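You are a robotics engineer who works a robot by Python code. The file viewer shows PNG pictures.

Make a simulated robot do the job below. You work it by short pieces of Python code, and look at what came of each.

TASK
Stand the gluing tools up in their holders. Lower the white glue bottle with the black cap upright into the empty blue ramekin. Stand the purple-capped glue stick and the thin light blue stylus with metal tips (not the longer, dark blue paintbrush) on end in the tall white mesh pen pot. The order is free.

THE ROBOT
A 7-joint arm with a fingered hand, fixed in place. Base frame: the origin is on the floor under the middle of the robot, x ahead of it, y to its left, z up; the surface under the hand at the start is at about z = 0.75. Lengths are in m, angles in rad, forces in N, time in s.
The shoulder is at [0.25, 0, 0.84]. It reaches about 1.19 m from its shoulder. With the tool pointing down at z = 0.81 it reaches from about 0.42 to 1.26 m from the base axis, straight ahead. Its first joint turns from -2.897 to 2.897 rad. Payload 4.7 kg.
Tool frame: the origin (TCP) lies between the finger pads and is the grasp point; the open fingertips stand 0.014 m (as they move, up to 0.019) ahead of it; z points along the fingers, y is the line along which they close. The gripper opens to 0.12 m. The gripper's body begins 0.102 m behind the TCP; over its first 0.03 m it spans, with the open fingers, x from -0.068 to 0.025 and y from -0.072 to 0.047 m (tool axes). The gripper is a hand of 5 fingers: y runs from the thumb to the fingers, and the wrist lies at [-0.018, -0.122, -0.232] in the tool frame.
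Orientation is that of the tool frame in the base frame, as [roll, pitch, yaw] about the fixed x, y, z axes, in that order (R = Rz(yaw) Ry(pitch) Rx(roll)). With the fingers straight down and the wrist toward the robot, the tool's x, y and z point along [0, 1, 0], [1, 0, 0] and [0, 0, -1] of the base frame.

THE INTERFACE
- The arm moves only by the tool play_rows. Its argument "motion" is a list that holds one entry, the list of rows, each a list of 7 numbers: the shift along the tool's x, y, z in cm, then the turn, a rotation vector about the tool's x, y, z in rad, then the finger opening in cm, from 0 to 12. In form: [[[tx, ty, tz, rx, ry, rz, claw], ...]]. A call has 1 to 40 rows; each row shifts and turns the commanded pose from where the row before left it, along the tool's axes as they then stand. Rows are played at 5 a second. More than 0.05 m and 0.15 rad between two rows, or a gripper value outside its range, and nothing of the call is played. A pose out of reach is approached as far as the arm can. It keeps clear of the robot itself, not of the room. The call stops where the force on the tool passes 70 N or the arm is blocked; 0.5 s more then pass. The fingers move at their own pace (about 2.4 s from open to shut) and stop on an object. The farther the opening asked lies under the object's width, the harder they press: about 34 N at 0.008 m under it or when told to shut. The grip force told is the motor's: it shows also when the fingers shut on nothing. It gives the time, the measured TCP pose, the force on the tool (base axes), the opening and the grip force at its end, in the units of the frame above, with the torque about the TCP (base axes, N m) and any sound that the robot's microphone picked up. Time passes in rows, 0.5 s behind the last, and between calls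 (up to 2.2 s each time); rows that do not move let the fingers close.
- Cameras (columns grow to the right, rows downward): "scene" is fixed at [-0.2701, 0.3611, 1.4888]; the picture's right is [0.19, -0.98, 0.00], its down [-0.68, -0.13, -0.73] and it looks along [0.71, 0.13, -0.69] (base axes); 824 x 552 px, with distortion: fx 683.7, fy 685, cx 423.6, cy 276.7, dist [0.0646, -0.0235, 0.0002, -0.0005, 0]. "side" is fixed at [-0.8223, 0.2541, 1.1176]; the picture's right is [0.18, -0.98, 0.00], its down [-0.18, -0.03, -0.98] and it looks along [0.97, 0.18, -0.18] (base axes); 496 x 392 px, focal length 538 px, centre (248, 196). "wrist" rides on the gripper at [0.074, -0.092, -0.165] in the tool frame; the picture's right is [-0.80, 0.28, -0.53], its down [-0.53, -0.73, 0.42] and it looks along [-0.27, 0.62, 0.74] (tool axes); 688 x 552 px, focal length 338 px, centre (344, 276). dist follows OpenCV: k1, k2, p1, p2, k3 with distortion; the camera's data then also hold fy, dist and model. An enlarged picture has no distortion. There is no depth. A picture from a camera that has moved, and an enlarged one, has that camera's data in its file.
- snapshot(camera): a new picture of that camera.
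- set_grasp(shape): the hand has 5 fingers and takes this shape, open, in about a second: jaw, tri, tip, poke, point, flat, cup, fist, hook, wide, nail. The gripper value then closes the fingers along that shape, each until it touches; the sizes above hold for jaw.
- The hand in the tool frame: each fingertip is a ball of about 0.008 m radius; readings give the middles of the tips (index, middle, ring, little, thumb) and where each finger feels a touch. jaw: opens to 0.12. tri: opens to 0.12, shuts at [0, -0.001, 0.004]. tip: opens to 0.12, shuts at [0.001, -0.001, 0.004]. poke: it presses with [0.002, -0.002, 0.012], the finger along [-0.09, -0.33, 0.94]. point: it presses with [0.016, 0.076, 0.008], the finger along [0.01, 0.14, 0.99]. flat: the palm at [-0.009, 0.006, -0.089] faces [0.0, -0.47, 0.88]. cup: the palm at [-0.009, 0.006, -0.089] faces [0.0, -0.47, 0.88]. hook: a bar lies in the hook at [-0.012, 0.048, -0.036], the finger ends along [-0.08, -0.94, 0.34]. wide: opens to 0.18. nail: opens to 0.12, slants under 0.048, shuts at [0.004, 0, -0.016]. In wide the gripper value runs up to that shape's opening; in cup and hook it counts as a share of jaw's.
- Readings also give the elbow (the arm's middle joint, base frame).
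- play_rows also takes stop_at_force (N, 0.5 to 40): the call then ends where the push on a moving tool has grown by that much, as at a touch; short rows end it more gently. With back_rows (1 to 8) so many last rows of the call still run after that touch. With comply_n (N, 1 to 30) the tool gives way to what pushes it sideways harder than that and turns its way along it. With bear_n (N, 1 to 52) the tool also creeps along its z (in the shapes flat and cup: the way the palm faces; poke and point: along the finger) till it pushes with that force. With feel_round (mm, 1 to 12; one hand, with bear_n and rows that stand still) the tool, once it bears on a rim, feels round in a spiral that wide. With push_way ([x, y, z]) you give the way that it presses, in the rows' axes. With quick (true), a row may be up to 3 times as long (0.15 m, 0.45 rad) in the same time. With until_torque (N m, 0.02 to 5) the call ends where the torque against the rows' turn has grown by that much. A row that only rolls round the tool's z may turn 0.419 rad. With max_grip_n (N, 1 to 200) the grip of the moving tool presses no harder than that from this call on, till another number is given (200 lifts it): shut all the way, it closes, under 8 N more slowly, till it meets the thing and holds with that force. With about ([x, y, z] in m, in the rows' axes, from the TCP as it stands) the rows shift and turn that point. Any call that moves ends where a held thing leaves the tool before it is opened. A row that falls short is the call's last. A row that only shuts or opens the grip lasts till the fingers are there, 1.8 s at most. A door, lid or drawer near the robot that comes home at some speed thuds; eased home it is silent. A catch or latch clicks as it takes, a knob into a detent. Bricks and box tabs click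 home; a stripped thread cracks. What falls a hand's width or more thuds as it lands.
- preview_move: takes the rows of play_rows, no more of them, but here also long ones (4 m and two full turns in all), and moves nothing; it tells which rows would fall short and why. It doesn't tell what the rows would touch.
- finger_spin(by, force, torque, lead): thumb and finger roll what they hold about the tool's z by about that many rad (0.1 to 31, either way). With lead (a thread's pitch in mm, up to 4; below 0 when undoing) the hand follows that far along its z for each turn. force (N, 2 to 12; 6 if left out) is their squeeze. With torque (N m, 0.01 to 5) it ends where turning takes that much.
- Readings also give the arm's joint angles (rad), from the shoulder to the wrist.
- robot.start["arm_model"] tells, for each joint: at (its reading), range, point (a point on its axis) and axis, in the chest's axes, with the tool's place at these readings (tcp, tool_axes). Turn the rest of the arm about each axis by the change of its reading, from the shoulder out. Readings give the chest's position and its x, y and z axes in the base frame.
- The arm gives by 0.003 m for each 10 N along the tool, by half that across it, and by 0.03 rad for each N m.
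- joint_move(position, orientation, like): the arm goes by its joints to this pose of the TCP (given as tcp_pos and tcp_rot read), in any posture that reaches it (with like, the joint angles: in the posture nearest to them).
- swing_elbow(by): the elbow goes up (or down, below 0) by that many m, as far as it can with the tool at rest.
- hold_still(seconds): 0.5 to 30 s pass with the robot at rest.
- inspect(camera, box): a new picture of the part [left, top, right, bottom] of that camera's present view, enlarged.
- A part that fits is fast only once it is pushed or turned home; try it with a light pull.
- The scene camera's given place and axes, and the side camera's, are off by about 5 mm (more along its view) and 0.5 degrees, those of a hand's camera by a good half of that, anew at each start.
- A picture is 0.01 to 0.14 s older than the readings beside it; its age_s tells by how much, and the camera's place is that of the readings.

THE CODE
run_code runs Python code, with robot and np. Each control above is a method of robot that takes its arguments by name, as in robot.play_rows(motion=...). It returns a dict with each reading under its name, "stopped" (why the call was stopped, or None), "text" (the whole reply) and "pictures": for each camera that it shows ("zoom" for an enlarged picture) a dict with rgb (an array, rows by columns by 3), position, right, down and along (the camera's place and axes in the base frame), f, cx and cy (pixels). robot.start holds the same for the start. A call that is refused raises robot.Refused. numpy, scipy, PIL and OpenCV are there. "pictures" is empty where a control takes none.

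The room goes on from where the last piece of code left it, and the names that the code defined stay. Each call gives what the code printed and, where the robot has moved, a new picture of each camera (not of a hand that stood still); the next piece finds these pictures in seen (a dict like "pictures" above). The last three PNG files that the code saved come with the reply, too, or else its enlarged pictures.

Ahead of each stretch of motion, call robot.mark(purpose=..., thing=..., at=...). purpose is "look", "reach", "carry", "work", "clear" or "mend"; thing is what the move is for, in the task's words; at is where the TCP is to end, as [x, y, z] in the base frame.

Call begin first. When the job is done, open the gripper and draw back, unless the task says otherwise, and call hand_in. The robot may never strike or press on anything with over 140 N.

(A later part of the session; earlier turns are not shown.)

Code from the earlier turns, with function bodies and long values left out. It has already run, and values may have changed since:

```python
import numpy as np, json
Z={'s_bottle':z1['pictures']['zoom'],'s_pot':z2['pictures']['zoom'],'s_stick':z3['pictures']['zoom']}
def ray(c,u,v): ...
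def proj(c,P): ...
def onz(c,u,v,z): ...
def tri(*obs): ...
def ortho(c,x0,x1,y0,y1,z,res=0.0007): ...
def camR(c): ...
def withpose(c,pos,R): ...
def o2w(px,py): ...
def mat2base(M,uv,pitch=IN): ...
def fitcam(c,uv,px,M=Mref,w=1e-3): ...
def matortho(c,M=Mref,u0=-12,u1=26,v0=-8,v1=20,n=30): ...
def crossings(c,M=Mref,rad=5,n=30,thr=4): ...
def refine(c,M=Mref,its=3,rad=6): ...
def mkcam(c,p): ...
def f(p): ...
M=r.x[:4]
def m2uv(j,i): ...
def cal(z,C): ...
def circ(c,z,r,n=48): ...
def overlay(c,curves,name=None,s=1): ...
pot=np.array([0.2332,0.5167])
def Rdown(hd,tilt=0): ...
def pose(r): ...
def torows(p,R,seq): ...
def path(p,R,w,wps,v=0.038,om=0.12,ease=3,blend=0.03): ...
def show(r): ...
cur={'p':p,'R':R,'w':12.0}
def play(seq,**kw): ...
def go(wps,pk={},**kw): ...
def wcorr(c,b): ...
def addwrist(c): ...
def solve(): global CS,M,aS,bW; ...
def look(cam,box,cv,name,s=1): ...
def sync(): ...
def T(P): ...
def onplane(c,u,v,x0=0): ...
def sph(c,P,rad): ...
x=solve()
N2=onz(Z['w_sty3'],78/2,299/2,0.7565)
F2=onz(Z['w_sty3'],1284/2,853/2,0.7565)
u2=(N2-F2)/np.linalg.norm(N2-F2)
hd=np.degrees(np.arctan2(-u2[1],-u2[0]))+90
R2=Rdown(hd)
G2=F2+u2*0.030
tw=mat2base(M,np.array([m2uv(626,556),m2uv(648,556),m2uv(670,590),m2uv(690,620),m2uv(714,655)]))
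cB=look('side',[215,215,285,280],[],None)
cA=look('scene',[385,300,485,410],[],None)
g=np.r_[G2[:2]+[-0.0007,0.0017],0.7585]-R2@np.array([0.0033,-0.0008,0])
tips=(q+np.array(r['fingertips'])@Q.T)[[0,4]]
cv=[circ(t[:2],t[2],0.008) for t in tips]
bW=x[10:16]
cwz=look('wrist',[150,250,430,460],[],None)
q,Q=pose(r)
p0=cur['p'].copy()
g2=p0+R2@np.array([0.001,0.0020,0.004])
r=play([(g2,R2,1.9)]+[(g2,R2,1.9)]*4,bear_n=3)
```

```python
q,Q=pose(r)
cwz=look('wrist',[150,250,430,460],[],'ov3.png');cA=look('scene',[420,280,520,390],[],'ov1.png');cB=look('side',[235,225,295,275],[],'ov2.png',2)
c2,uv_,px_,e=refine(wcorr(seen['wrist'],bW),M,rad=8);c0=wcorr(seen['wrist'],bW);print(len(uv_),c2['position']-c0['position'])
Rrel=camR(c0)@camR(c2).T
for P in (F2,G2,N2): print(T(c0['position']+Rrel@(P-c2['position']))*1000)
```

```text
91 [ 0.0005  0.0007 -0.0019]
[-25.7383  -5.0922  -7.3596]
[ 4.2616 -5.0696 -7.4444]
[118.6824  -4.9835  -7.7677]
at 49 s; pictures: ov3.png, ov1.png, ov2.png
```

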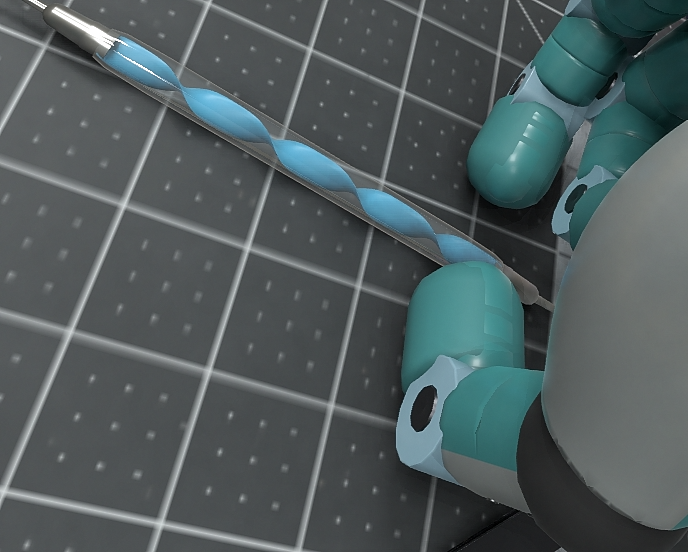

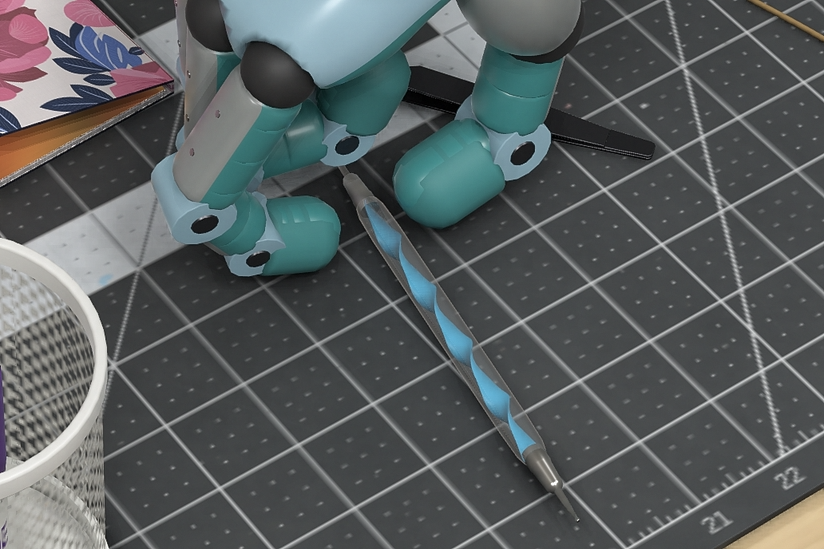

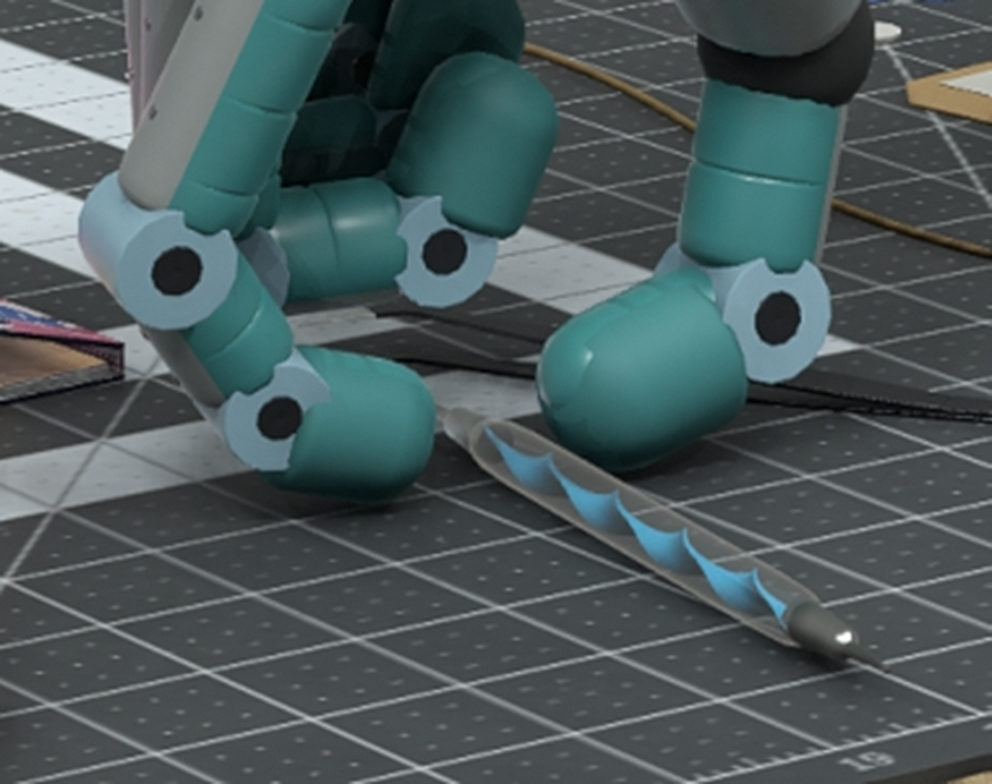

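```python
sync();p0=cur['p'].copy()
g2=p0+R2@np.array([0.0,-0.002,0.0])
r=play([(g2,R2,1.9)]*6,bear_n=3)
```

```text
clock: 50.3
tcp_pos: [0.3807, 0.432, 0.7456]
tcp_rot: [-3.137, -0.003, -2.527]
contact_force: [-0.9, 0.3, 2.4]
mean force: [-0.36, 0.0, 0.69]
torque: [0.03, 0.03, 0.0]
width: 0.0197
grip_force: 0.1
shape: nail
fingertips: [[0.0044, 0.0187, -0.0165], [-0.0098, -0.0045, -0.0561], [-0.0283, -0.0076, -0.0653], [-0.0432, -0.0097, -0.0739], [0.0035, -0.0191, -0.0164]]
touch: [[0.0075, 0.0113, -0.0063], -, -, -, -]
joint angles: [-1.011, -0.18, 0.607, 2.021, 1.026, 0.703, -1.99]
elbow: [0.3007, 0.0824, 1.2829]
joints allow a turn about the tool's z of: [3.316, -1.92]
chest position: [0.2501, -0.001, 0.8403]
chest axes: [[1.0, 0.0, 0.0], [0.0, 1.0, 0.0], [0.0, 0.0, 1.0]]
rows 6 err mm [-0.5531 -0.4659 -5.3   ] deg [-0.3141 -0.0113  0.0069]
at 50 s; pictures: scene, wrist, side
```

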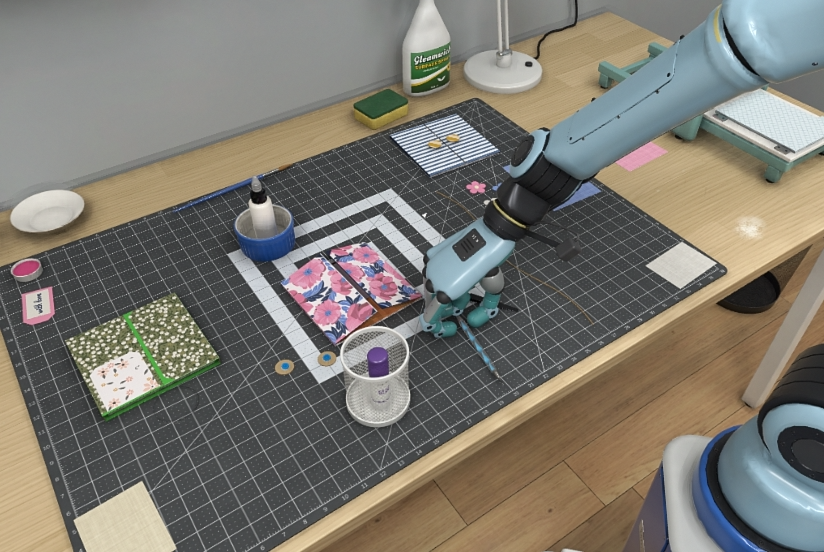

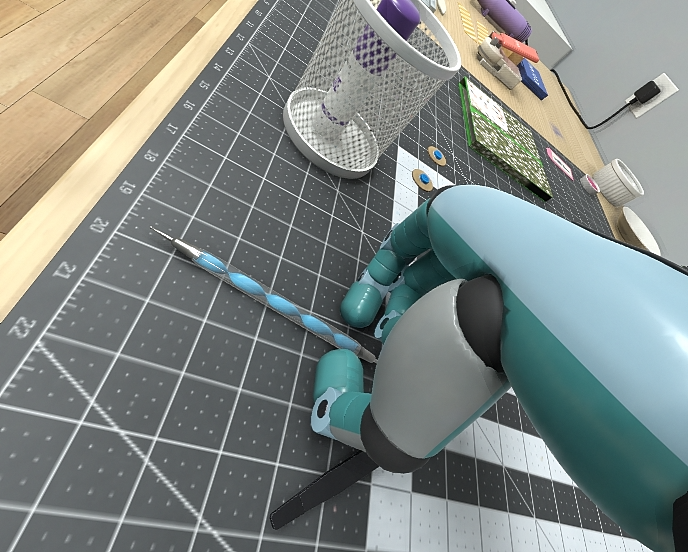

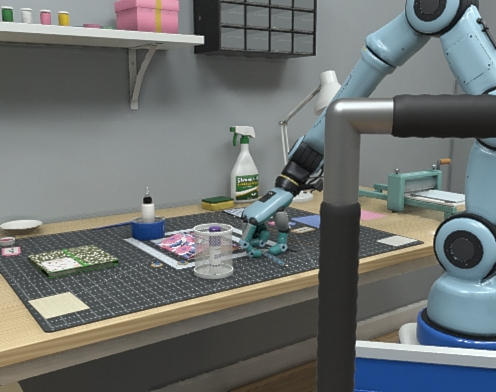

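```python
sync();p0=cur['p'].copy();Rc=cur['R']
r=play([(p0,Rc,0.0)]*4,bear_n=3,max_grip_n=5)
q,Q=pose(r)
cwz=look('wrist',[150,220,430,430],[],'ov3.png');cA=look('scene',[420,280,520,390],[],'ov1.png');cB=look('side',[235,225,295,275],[],'ov2.png',2)
```

```text
clock: 51.8
tcp_pos: [0.3808, 0.4319, 0.7452]
tcp_rot: [-3.135, -0.003, -2.527]
contact_force: [-0.5, 1.0, 3.2]
mean force: [-0.8, 1.06, 3.11]
torque: [0.03, 0.02, 0.0]
width: 0.0061
grip_force: 4.9
shape: nail
fingertips: [[0.0037, 0.0093, -0.0163], [-0.0101, -0.0044, -0.0592], [-0.0293, -0.0085, -0.068], [-0.0426, -0.0099, -0.0757], [0.0037, -0.0128, -0.0175]]
touch: [[0.0065, 0.0078, -0.0095], -, -, -, [0.0031, -0.005, -0.013]]
joint angles: [-1.011, -0.18, 0.609, 2.021, 1.026, 0.702, -1.99]
elbow: [0.299, 0.0817, 1.2835]
joints allow a turn about the tool's z of: [3.316, -1.92]
chest position: [0.2502, -0.001, 0.8403]
chest axes: [[1.0, 0.0, 0.0], [0.0, 1.0, -0.0001], [0.0, 0.0001, 1.0]]
rows 4 err mm [ 0.1 -0.1 -0.4] deg [-0.0936 -0.0661  0.0003]
at 52 s; pictures: scene, wrist, side, ov3.png, ov1.png, ov2.png
```

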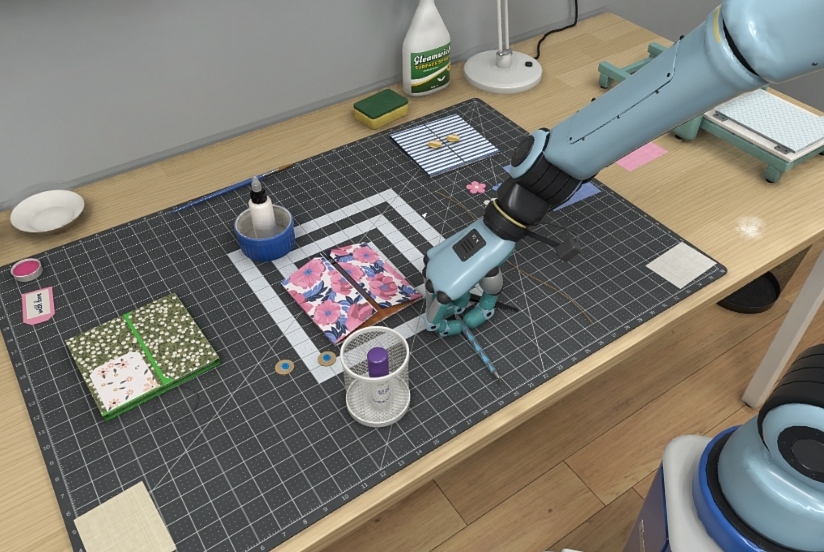

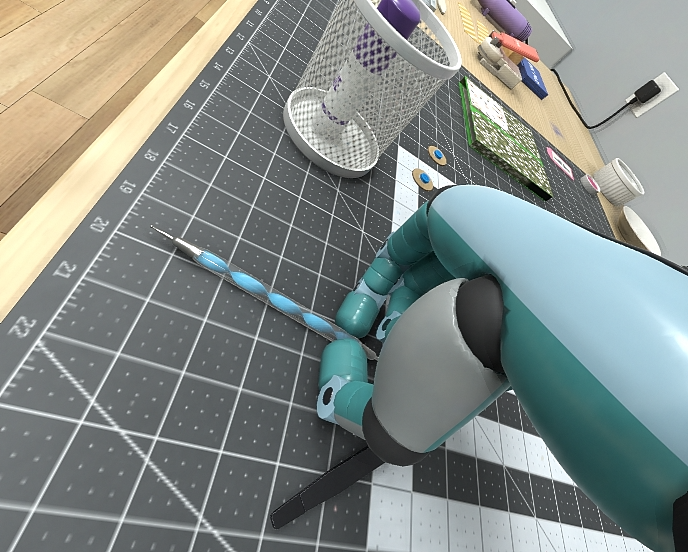

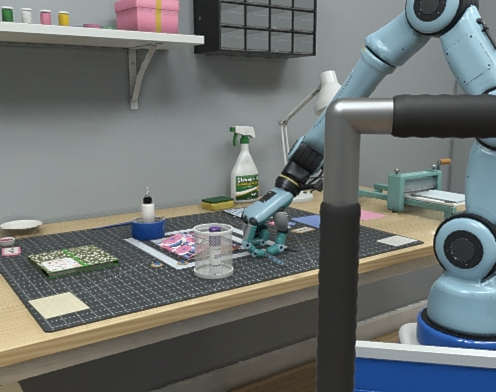

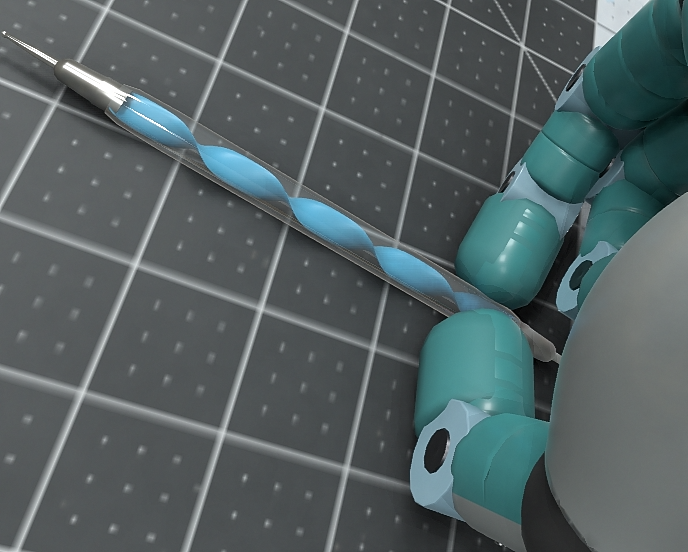

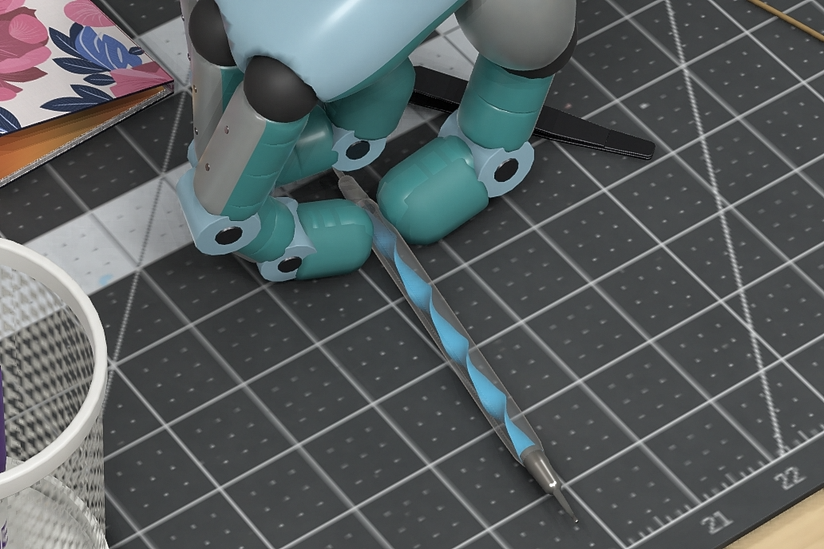

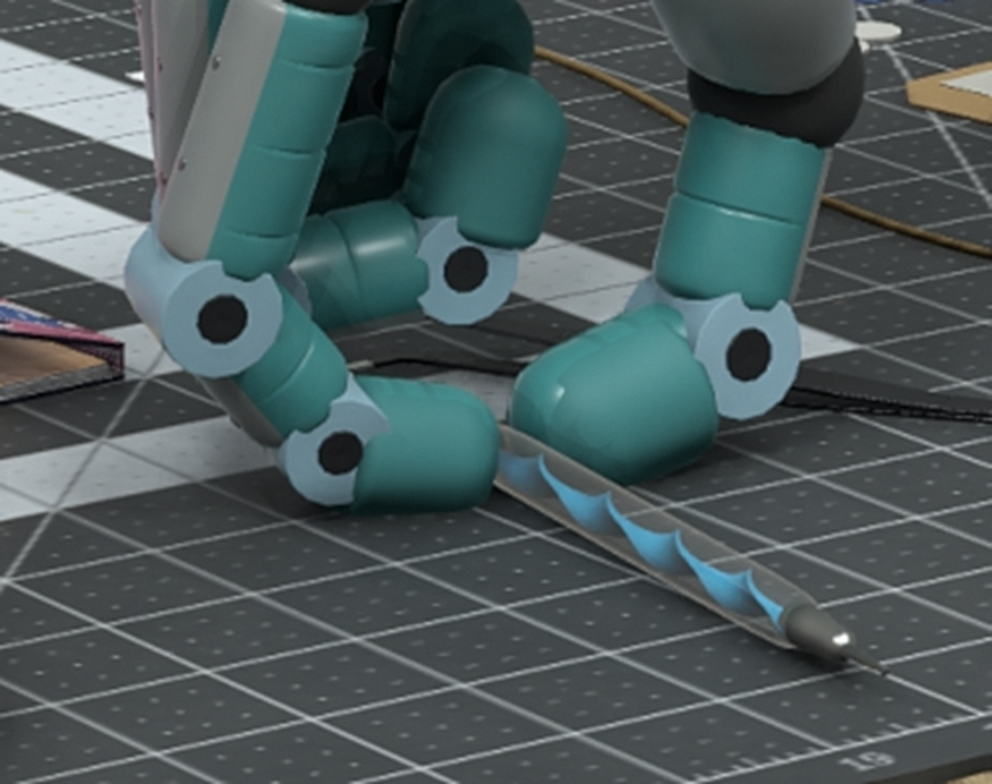

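```python
sync();p0=cur['p'].copy()
robot.mark(purpose='carry',thing='light blue stylus',at=[0.265,0.54,0.862])
r=play([(p0+[0,0,dz],R2,0.0) for dz in (0.004,0.012,0.020,0.028,0.036,0.044,0.052,0.058)])
q,Q=pose(r)
cwz=look('wrist',[130,200,430,440],[],'ov3.png');cA=look('scene',[415,250,525,380],[],'ov1.png');cB=look('side',[235,200,305,275],[],'ov2.png',2)
```

```text
clock: 53.9
tcp_pos: [0.3816, 0.4312, 0.8019]
tcp_rot: [3.137, 0.0, -2.53]
contact_force: [-0.3, -0.1, -0.5]
torque: [-0.02, -0.02, -0.02]
width: 0.0038
grip_force: 5.7
shape: nail
fingertips: [[0.004, 0.0096, -0.0161], [-0.0106, -0.0036, -0.0682], [-0.0297, -0.0063, -0.076], [-0.0421, -0.008, -0.0822], [0.0037, -0.0128, -0.0175]]
touch: [[0.0027, 0.0026, -0.0113], -, -, -, [0.0028, -0.0048, -0.0112]]
joint angles: [-1.005, -0.223, 0.522, 2.023, 0.922, 0.777, -1.847]
elbow: [0.2796, 0.0507, 1.2991]
joints allow a turn about the tool's z of: [0.698, -1.92]
chest position: [0.2502, -0.001, 0.8403]
chest axes: [[1.0, 0.0, -0.0001], [0.0, 1.0, -0.0001], [0.0001, 0.0001, 1.0]]
rows 8 err mm [ 0.8 -0.7 -1.3] deg [ 0.2152  0.1514 -0.1654]
at 54 s; pictures: scene, wrist, side, ov3.png, ov1.png, ov2.png
```

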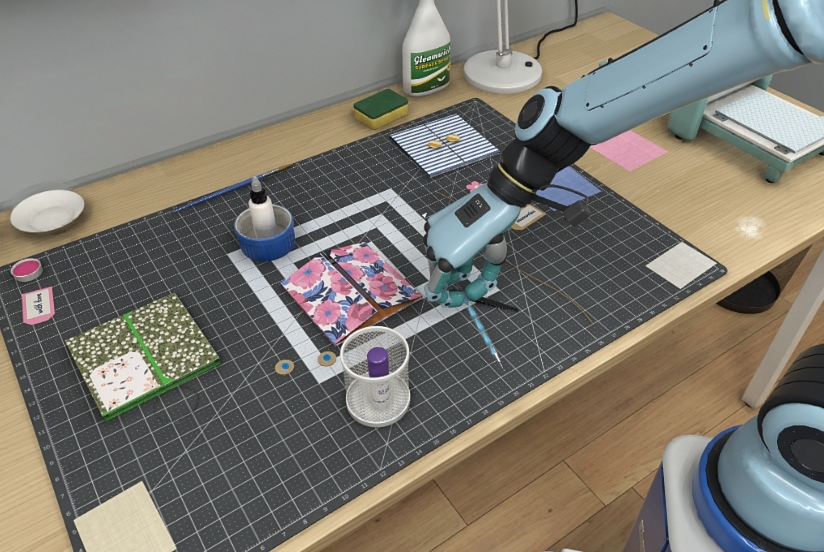

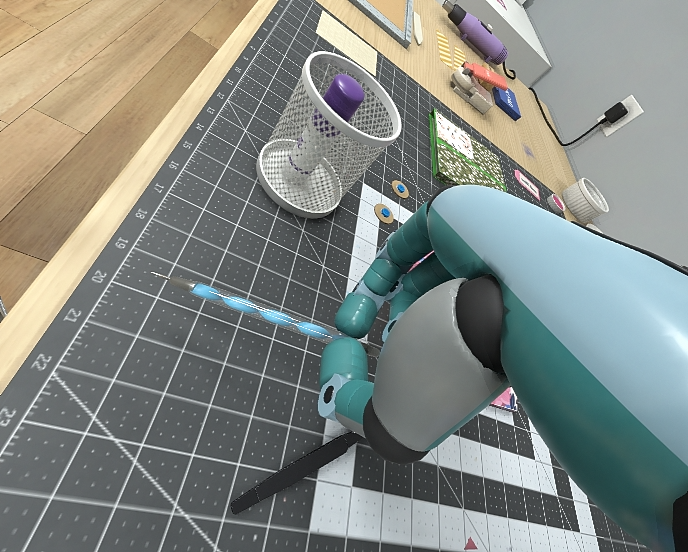

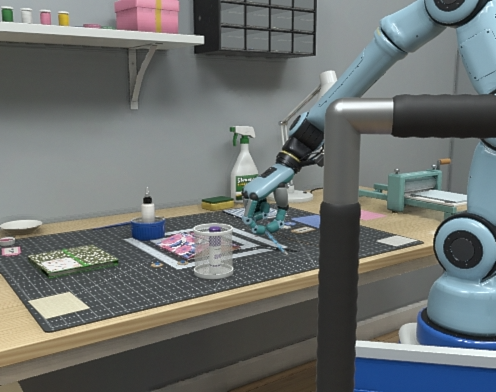

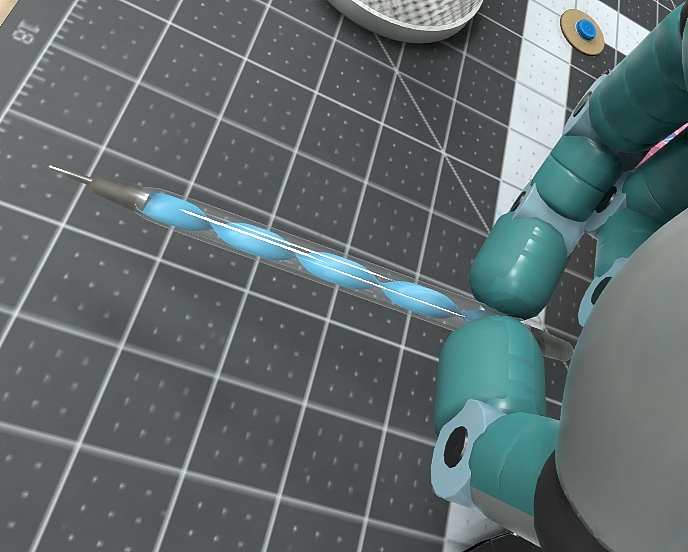

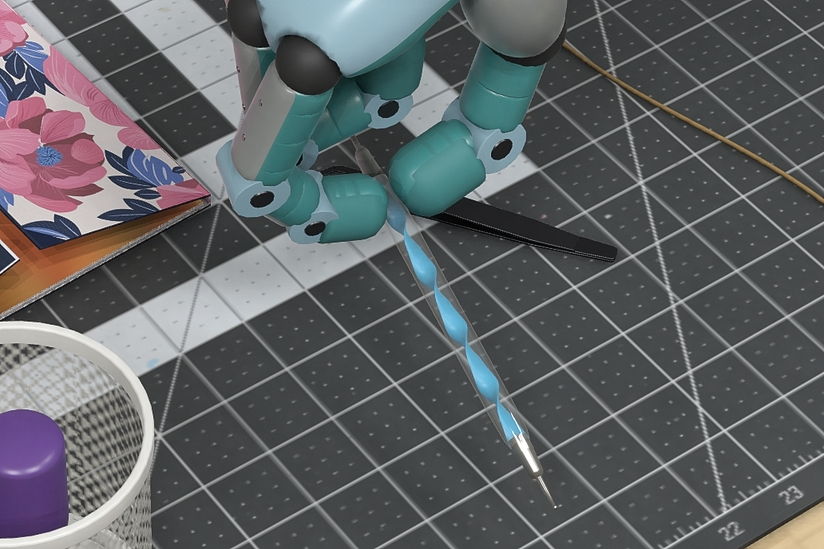

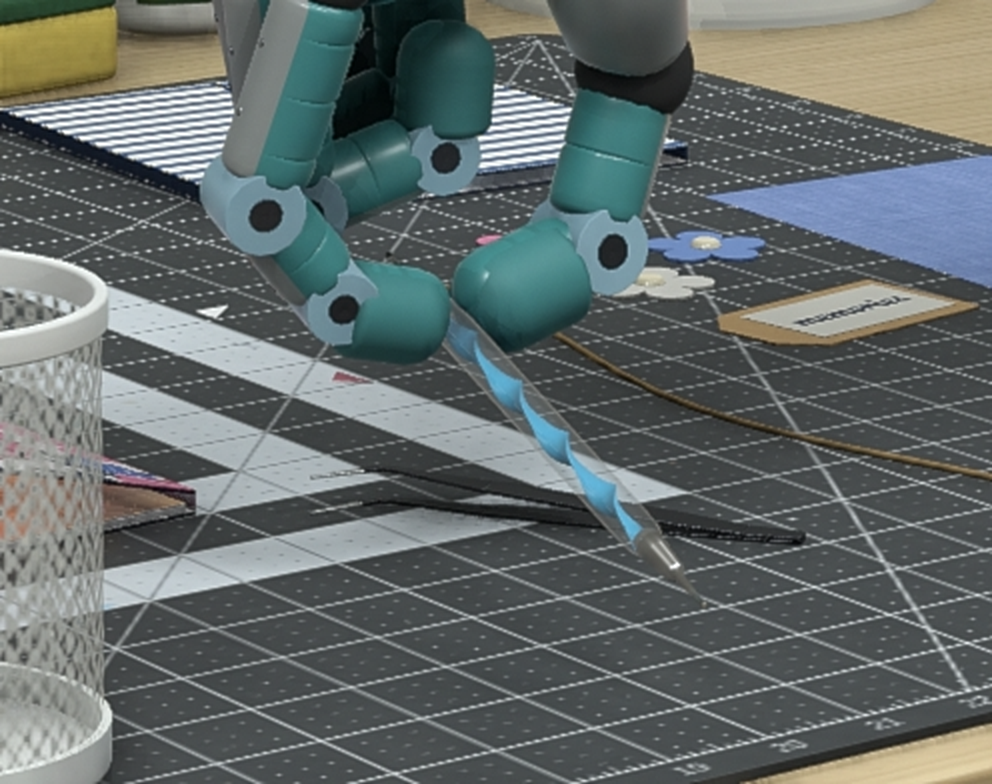

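```python
tipP,e=tri((cwz,50,167),(cA,555,507),(cB,703/2,602/2));print(T(tipP)*1000,e,tipP)
P2,e=tri((cwz,91,181),(cA,538,475),(cB,680/2,575/2));print(T(P2)*1000,e)
P3,e=tri((cwz,385,285),(cA,435,289),(cB,521/2,408/2));print(T(P3)*1000,e)
d=T(tipP)-T(P3);d/=np.linalg.norm(d);print(d,np.degrees(np.arctan2(d[2],d[0])),(T(tipP)-d*0.115)*1000)
a=robot.snapshot(camera='wrist');print(a.get('clock'))
cwz2=look('wrist',[130,200,430,440],[],'ov3.png')
```

```text
[111.9133  -5.1743  25.6733] [0.0008, 0.0004, 0.001] [0.2929 0.3628 0.7762]
[101.9243  -4.8691  22.1495] [0.0009, 0.001, 0.0015]
[32.8197 -2.1209  2.3223] [0.0041, 0.0016, 0.0026]
[ 0.9584 -0.037   0.283 ] 16.448351206870516 [ 1.6952 -0.9193 -6.8667]
None
at 54 s; pictures: ov3.png
```

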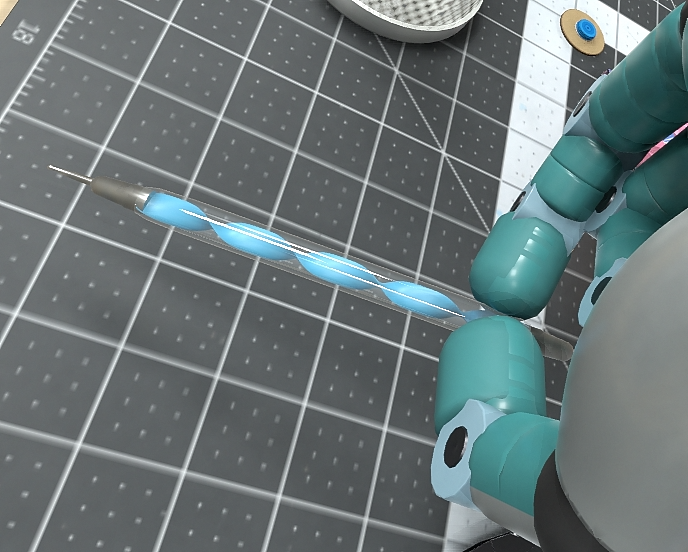

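```python
tipT=np.array([0.1119,-0.0045,0.0250]);pinT=np.array([0.003,-0.0015,-0.009])
e35=np.array([np.cos(np.radians(35)),np.sin(np.radians(35)),0])
potR=pot+np.array([-0.0003,0.0013])
Rp=Rdown(125,61)
dd=Rp@(tipT-pinT);dd/=np.linalg.norm(dd);print(dd,np.degrees(np.arccos(-dd[2])))
tipgoal=np.r_[potR,0.872]+0.022*e35
pg=tipgoal-Rp@tipT;print(pg)
sync()
wps=[(np.array([0.375,0.437,0.89]),Rdown(125,28),0),(np.array([0.335,0.482,0.975]),Rdown(125,55),0),(pg+[0,0,0.006],Rp,0)]
seq=path(cur['p'],cur['R'],0,wps,v=0.02,om=0.09,ease=3,blend=0.03)
for a,b,_ in seq:
    t=a+b@tipT;print(a,t,round(np.linalg.norm(t[:2]-potR),3))
print(robot.preview_move(motion=[torows(cur['p'],cur['R'],seq)])['text'])
assert all(((a+b@tipT)[2]>0.868 or np.linalg.norm((a+b@tipT)[:2]-potR)>0.06) and (a+b@tipT)[2]>0.77 for a,b,_ in seq)
r=play(seq)
q,Q=pose(r)
cwz=look('wrist',[100,200,430,464],[],'ov3.png');cA=look('scene',[330,210,470,400],[],'ov1.png');cB=look('side',[175,145,275,245],[],'ov2.png',2)
```

```text
[-0.1504 -0.1374 -0.979 ] 11.756507779368247
[0.2749 0.5529 0.982 ]
[0.3814 0.4314 0.8045] [0.2926 0.3637 0.7779] 0.165
[0.3808 0.4319 0.8123] [0.293  0.365  0.7809] 0.164
[0.3798 0.4327 0.8253] [0.2942 0.3673 0.786 ] 0.163
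[0.3787 0.4338 0.8408] [0.2961 0.3705 0.7924] 0.16
[0.3775 0.4348 0.8564] [0.2987 0.3741 0.7992] 0.158
[0.3762 0.436  0.872 ] [0.3017 0.3784 0.8064] 0.156
[0.3732 0.4391 0.8876] [0.3037 0.385  0.8141] 0.151
[0.3683 0.4446 0.9031] [0.3042 0.3942 0.8224] 0.143
[0.3615 0.4522 0.9187] [0.3033 0.406  0.8313] 0.132
[0.3542 0.4605 0.9343] [0.3024 0.4187 0.8408] 0.121
[0.3468 0.4687 0.9499] [0.3019 0.4318 0.851 ] 0.11
[0.3388 0.4779 0.9636] [0.3002 0.4454 0.8605] 0.099
[0.3291 0.489  0.9732] [0.2954 0.4599 0.8674] 0.085
[0.3179 0.5022 0.9786] [0.2872 0.4752 0.8714] 0.069
[0.3056 0.5166 0.9813] [0.2769 0.491  0.8732] 0.052
[0.2933 0.5311 0.984 ] [0.2665 0.5069 0.8751] 0.035
[0.2831 0.5432 0.9862] [0.2578 0.5201 0.8767] 0.025
[0.2769 0.5505 0.9875] [0.2526 0.528  0.8777] 0.022
[0.2749 0.5529 0.988 ] [0.2509 0.5306 0.878 ] 0.022
every row is in reach
fingertips at the last pose, as now bent (base frame): [[0.255, 0.552, 0.992], [0.23, 0.52, 1.03], [0.234, 0.519, 1.051], [0.236, 0.518, 1.065], [0.267, 0.534, 0.994]]
clock: 59.4
tcp_pos: [0.274, 0.5533, 0.9893]
tcp_rot: [-3.138, 1.071, -2.525]
contact_force: [-0.4, 0.5, 0.0]
torque: [0.0, -0.01, 0.01]
width: 0.0038
grip_force: 5.4
shape: nail
fingertips: [[0.0047, 0.0091, -0.0165], [-0.0106, -0.0036, -0.0682], [-0.0297, -0.0063, -0.076], [-0.0421, -0.008, -0.0822], [0.0037, -0.0128, -0.0175]]
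touch: [[0.0018, 0.003, -0.0099], -, -, -, [0.0023, -0.0048, -0.0122]]
joint angles: [-1.759, -1.077, 1.457, 1.403, -1.101, 0.454, -0.021]
elbow: [0.2648, -0.0833, 1.1631]
joints allow a turn about the tool's z of: [2.793, -3.491]
chest position: [0.2502, -0.0011, 0.8403]
chest axes: [[1.0, 0.0, -0.0001], [0.0, 1.0, -0.0001], [0.0001, 0.0001, 1.0]]
rows 19 err mm [-0.8682  0.42    1.3098] deg [ 0.1284 -0.3545  0.1478]
at 59 s; pictures: scene, wrist, side, ov3.png, ov1.png, ov2.png
```

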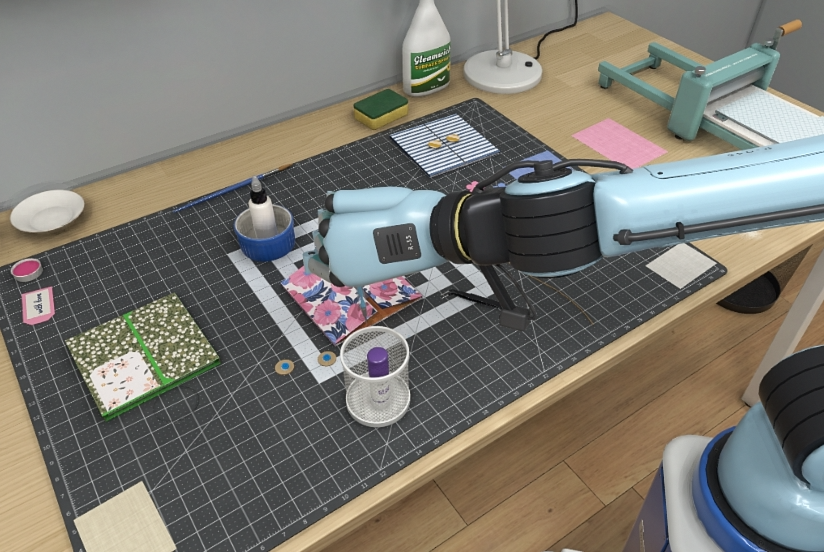

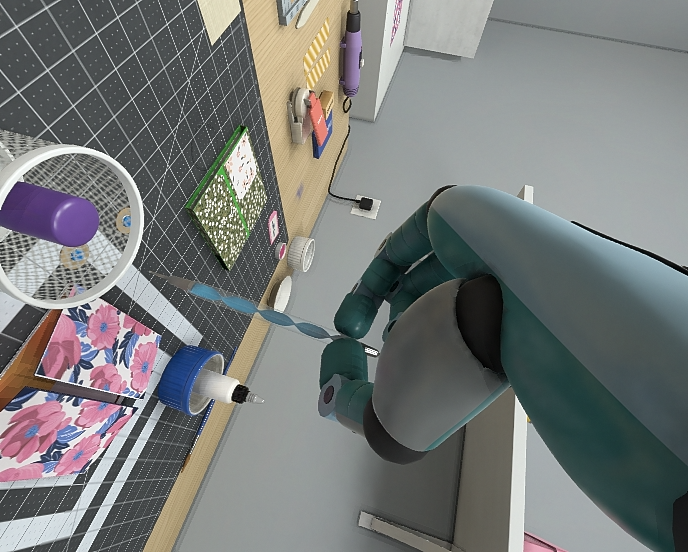

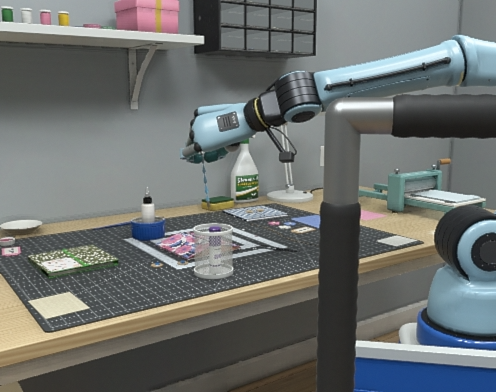

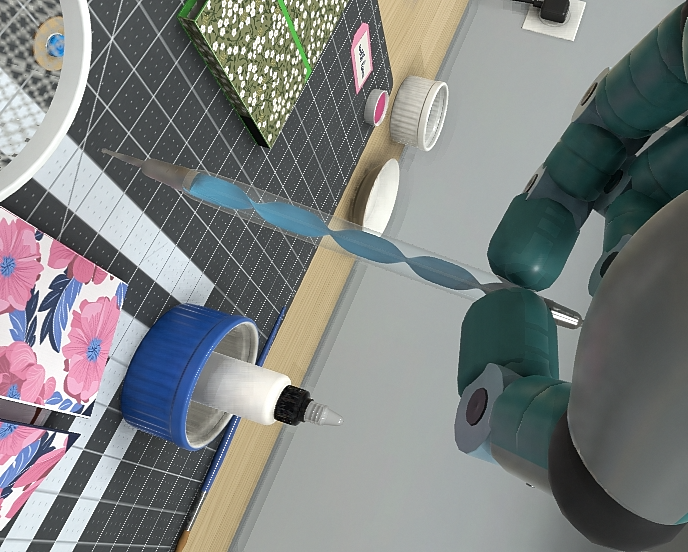

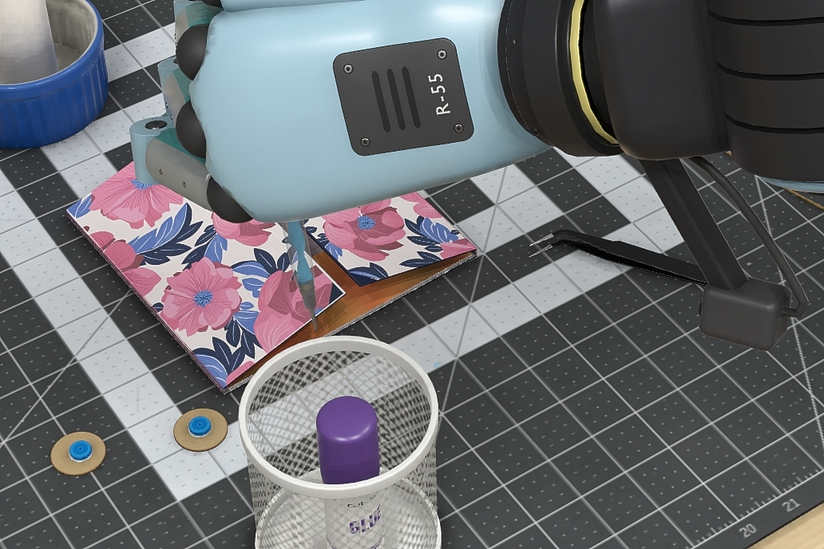

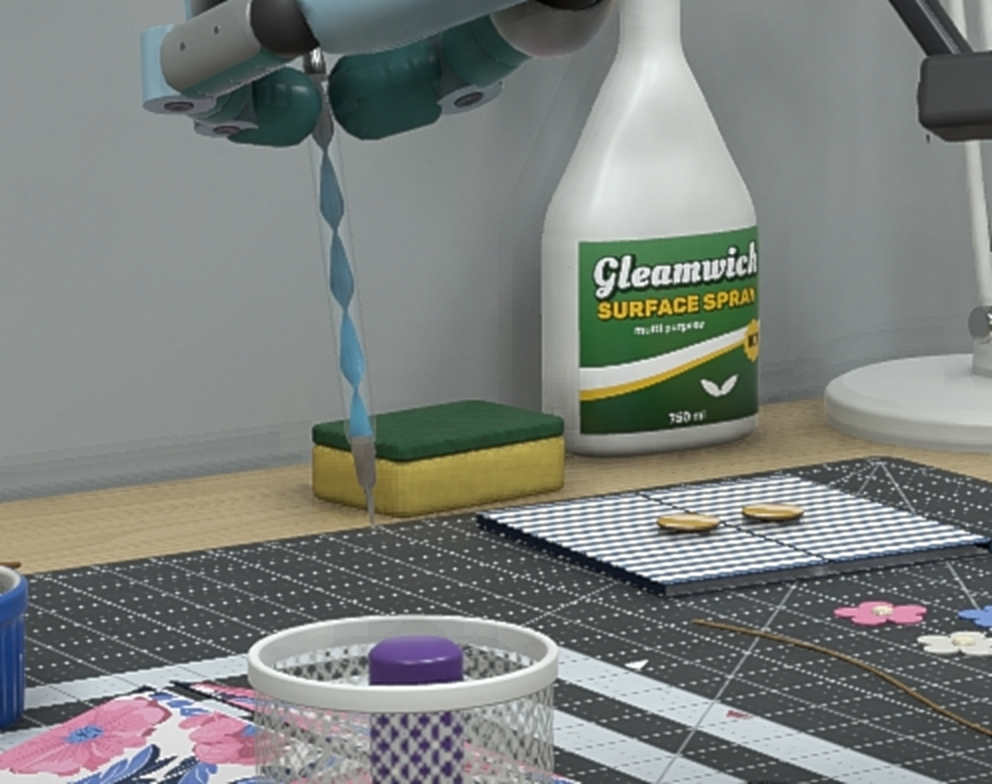

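```python
tipP,e=tri((cA,317,331),(cB,372/2,524/2));print('tip',tipP,e,T(tipP)*1000,(tipP[:2]-pot)*1000)
print(tri((cA,317,331),(cB,372/2,524/2),(cwz,103,150)))
st,e=tri((cA,346,418),(cB,416/2,645/2));print('stick',st,e,(st[:2]-pot)*1000)
n35=np.array([-e35[1],e35[0]])
print('along/across: tip',(tipP[:2]-pot)@e35[:2],(tipP[:2]-pot)@n35,' stick',(st[:2]-pot)@e35[:2],(st[:2]-pot)@n35)
cv=[circ(st[:2],0.852,0.010),circ(pot,0.8505,0.0377),circ(st[:2],0.755,0.0125)]
look('scene',[330,300,430,432],cv,'ov1.png');look('wrist',[0,120,200,330],[circ(st[:2]+[-0.0003,0.0013],0.8535,0.010),circ(potR,0.852,0.0377)],'ov3.png');
```

```text
tip [0.2477 0.5281 0.8802] [0.0008, 0.0008] [113.0607  -5.2712  20.6771] [14.4773 11.391 ]
(array([0.2501, 0.5287, 0.8793]), [0.0015, 0.0009, 0.0011])
stick [0.2278 0.5121 0.8524] [0.0003, 0.0003] [-5.3968 -4.6428]
along/across: tip 0.01839272944932125 0.001027155548682103  stick -0.007083760549938186 -0.0007076801395140805
at 59 s; pictures: ov1.png, ov3.png
```

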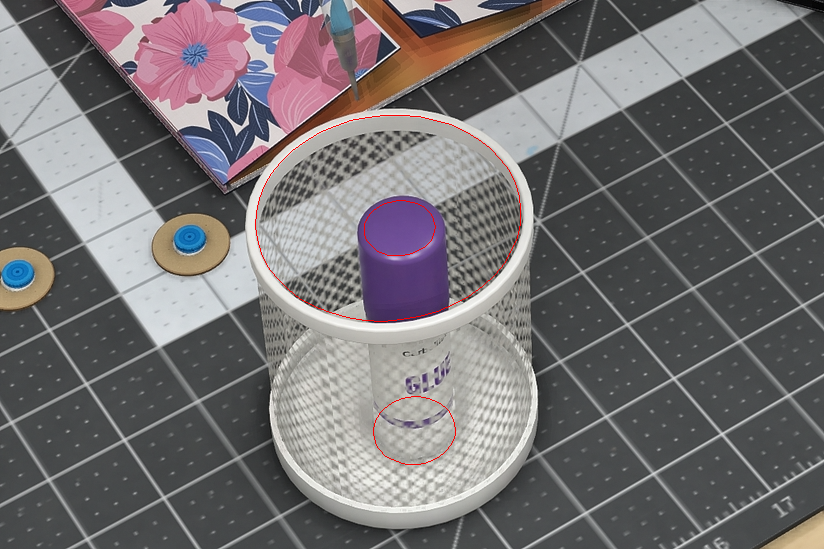

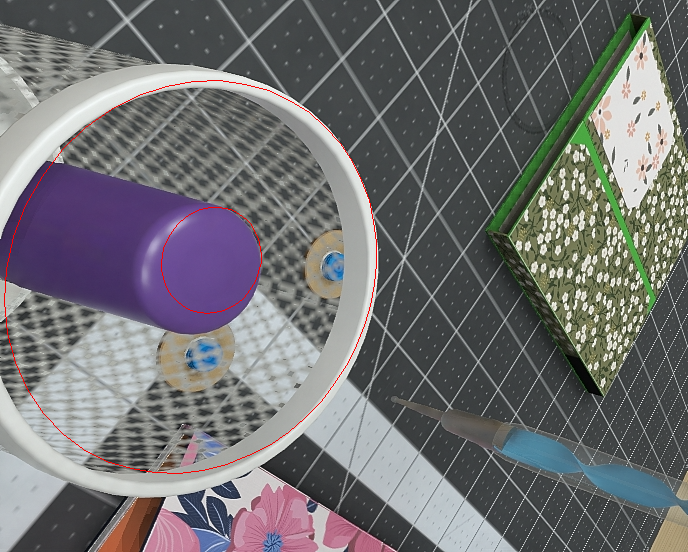

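```python
sync();p0=cur['p'].copy();Rc=cur['R']
g=p0-0.0088*e35+np.r_[-0.001*n35,-0.1215]
robot.mark(purpose='carry',thing='light blue stylus',at=[float(v) for v in g])
seq=path(p0,Rc,0,[(p0+[0,0,-0.04],Rc,0),(g,Rc,0)],v=0.016,ease=3,blend=0.02)
pv=robot.preview_move(motion=[torows(cur['p'],cur['R'],seq)])['text'];print(pv)
assert 'every row is in reach' in pv
r=play(seq)
q,Q=pose(r)
cwz=look('wrist',[100,200,430,464],[],'ov3.png');cA=look('scene',[320,290,440,432],[],'ov1.png');cB=look('side',[175,190,265,285],[],'ov2.png',2)
```

```text
every row is in reach
fingertips at the last pose, as now bent (base frame): [[0.248, 0.545, 0.87], [0.223, 0.513, 0.908], [0.227, 0.513, 0.93], [0.229, 0.511, 0.944], [0.26, 0.528, 0.872]]
clock: 62.1
tcp_pos: [0.266, 0.5479, 0.867]
tcp_rot: [-3.138, 1.071, -2.524]
contact_force: [-0.1, 0.1, 0.9]
torque: [0.04, 0.0, 0.01]
width: 0.0036
grip_force: 4.7
shape: nail
fingertips: [[0.0047, 0.0091, -0.0165], [-0.0106, -0.0036, -0.0682], [-0.0297, -0.0063, -0.076], [-0.0421, -0.008, -0.0822], [0.0037, -0.0128, -0.0175]]
touch: [[0.0018, 0.0028, -0.0099], -, -, -, [0.0018, -0.0046, -0.0119]]
joint angles: [-1.785, -1.009, 1.489, 1.599, -1.733, 0.429, 0.682]
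elbow: [0.2626, -0.0559, 1.1651]
joints allow a turn about the tool's z of: [2.443, -3.84]
chest position: [0.2502, -0.001, 0.8403]
chest axes: [[1.0, 0.0, -0.0001], [0.0, 1.0, -0.0001], [0.0001, 0.0001, 1.0]]
rows 11 err mm [-1.365   0.4666 -0.8   ] deg [ 0.     -0.      0.0573]
at 62 s; pictures: scene, wrist, side, ov3.png, ov1.png, ov2.png
```

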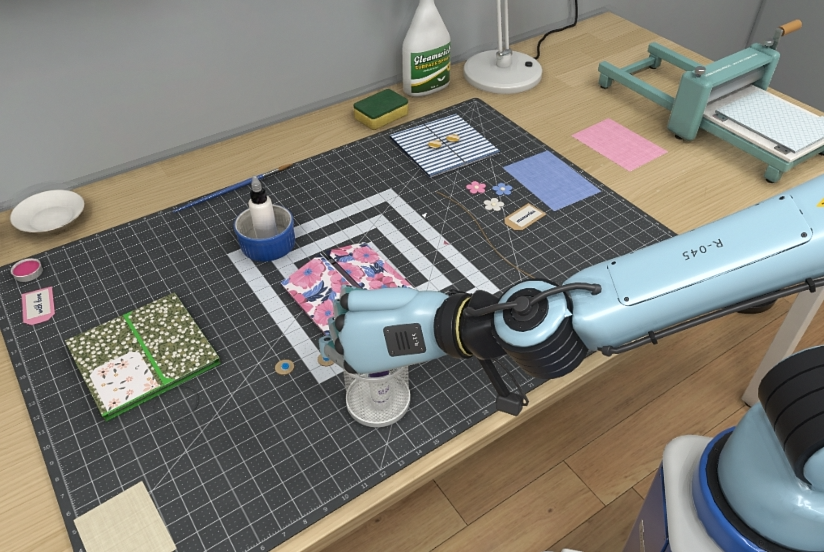

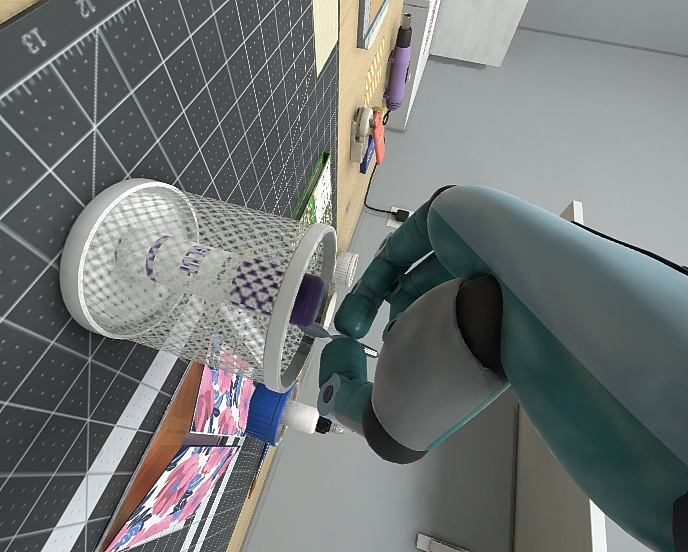

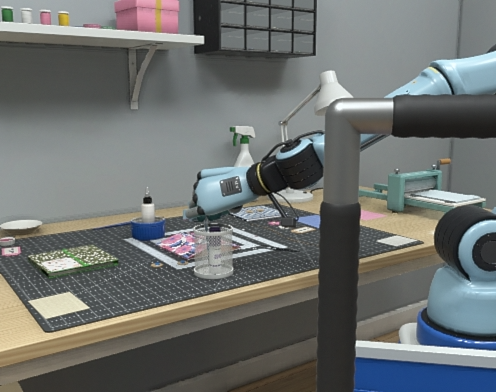

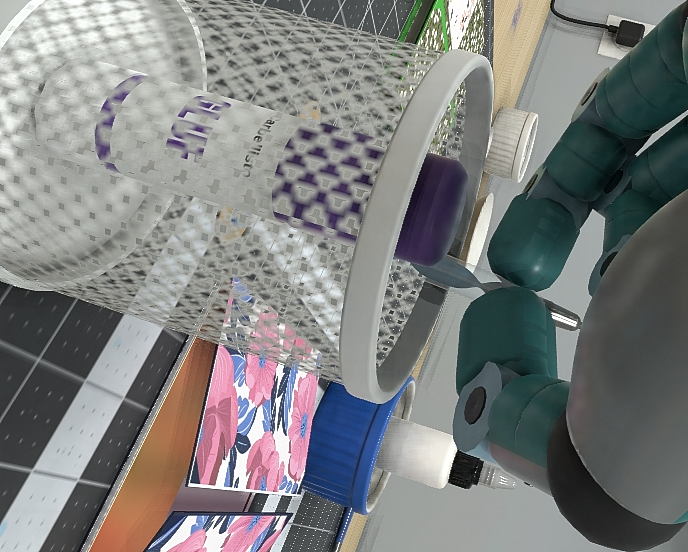

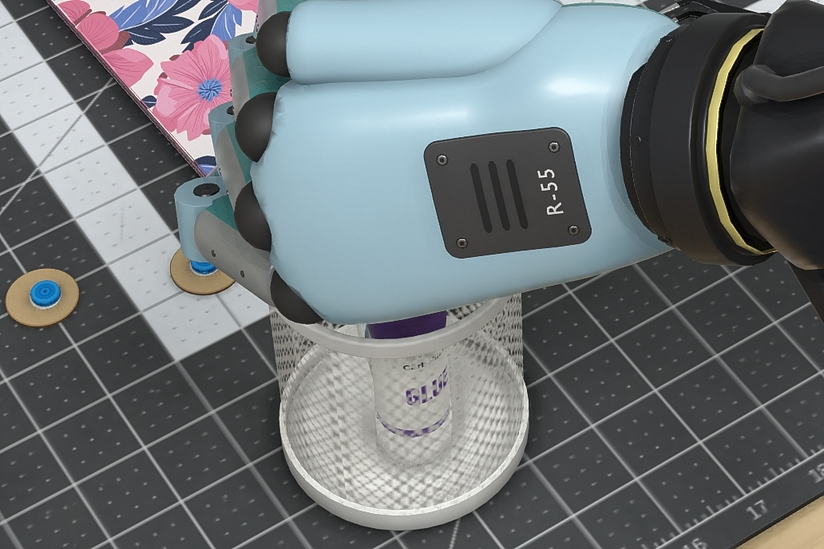

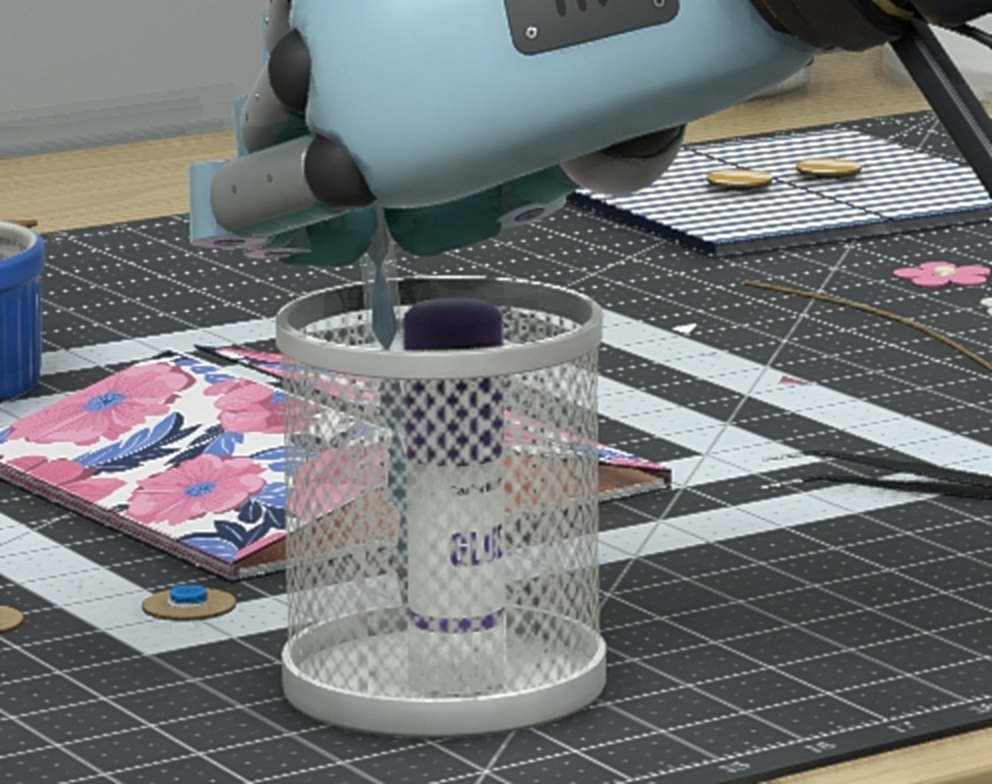

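```python
sync();p0=cur['p'].copy();Rc=cur['R']
robot.mark(purpose='clear',thing='light blue stylus',at=[0.215,0.475,0.99])
r=play([(p0,Rc,2.2),(p0,Rc,2.2)])
cwz=look('wrist',[100,200,430,464],[],'ov3.png');cB=look('side',[175,190,265,285],[],'ov2.png',2)
```

```text
clock: 64.1
tcp_pos: [0.2662, 0.5479, 0.8667]
tcp_rot: [-3.138, 1.071, -2.524]
contact_force: [-0.4, 0.8, 0.0]
mean force: [0.1, 0.11, 0.06]
torque: [0.0, -0.01, 0.02]
width: 0.0218
grip_force: 0.1
shape: nail
fingertips: [[0.0028, 0.0195, -0.0141], [-0.0102, -0.0046, -0.0559], [-0.0294, -0.0079, -0.0659], [-0.0432, -0.0097, -0.0745], [0.0029, -0.0196, -0.0169]]
joint angles: [-1.785, -1.009, 1.487, 1.599, -1.733, 0.429, 0.682]
elbow: [0.2626, -0.0559, 1.1651]
joints allow a turn about the tool's z of: [2.443, -3.84]
chest position: [0.2502, -0.001, 0.8403]
chest axes: [[1.0, 0.0, -0.0001], [0.0, 1.0, -0.0001], [0.0001, 0.0001, 1.0]]
rows 2 err mm [ 0.2  0.  -0.3] deg [0. 0. 0.]
at 64 s; pictures: scene, wrist, side, ov3.png, ov2.png
```

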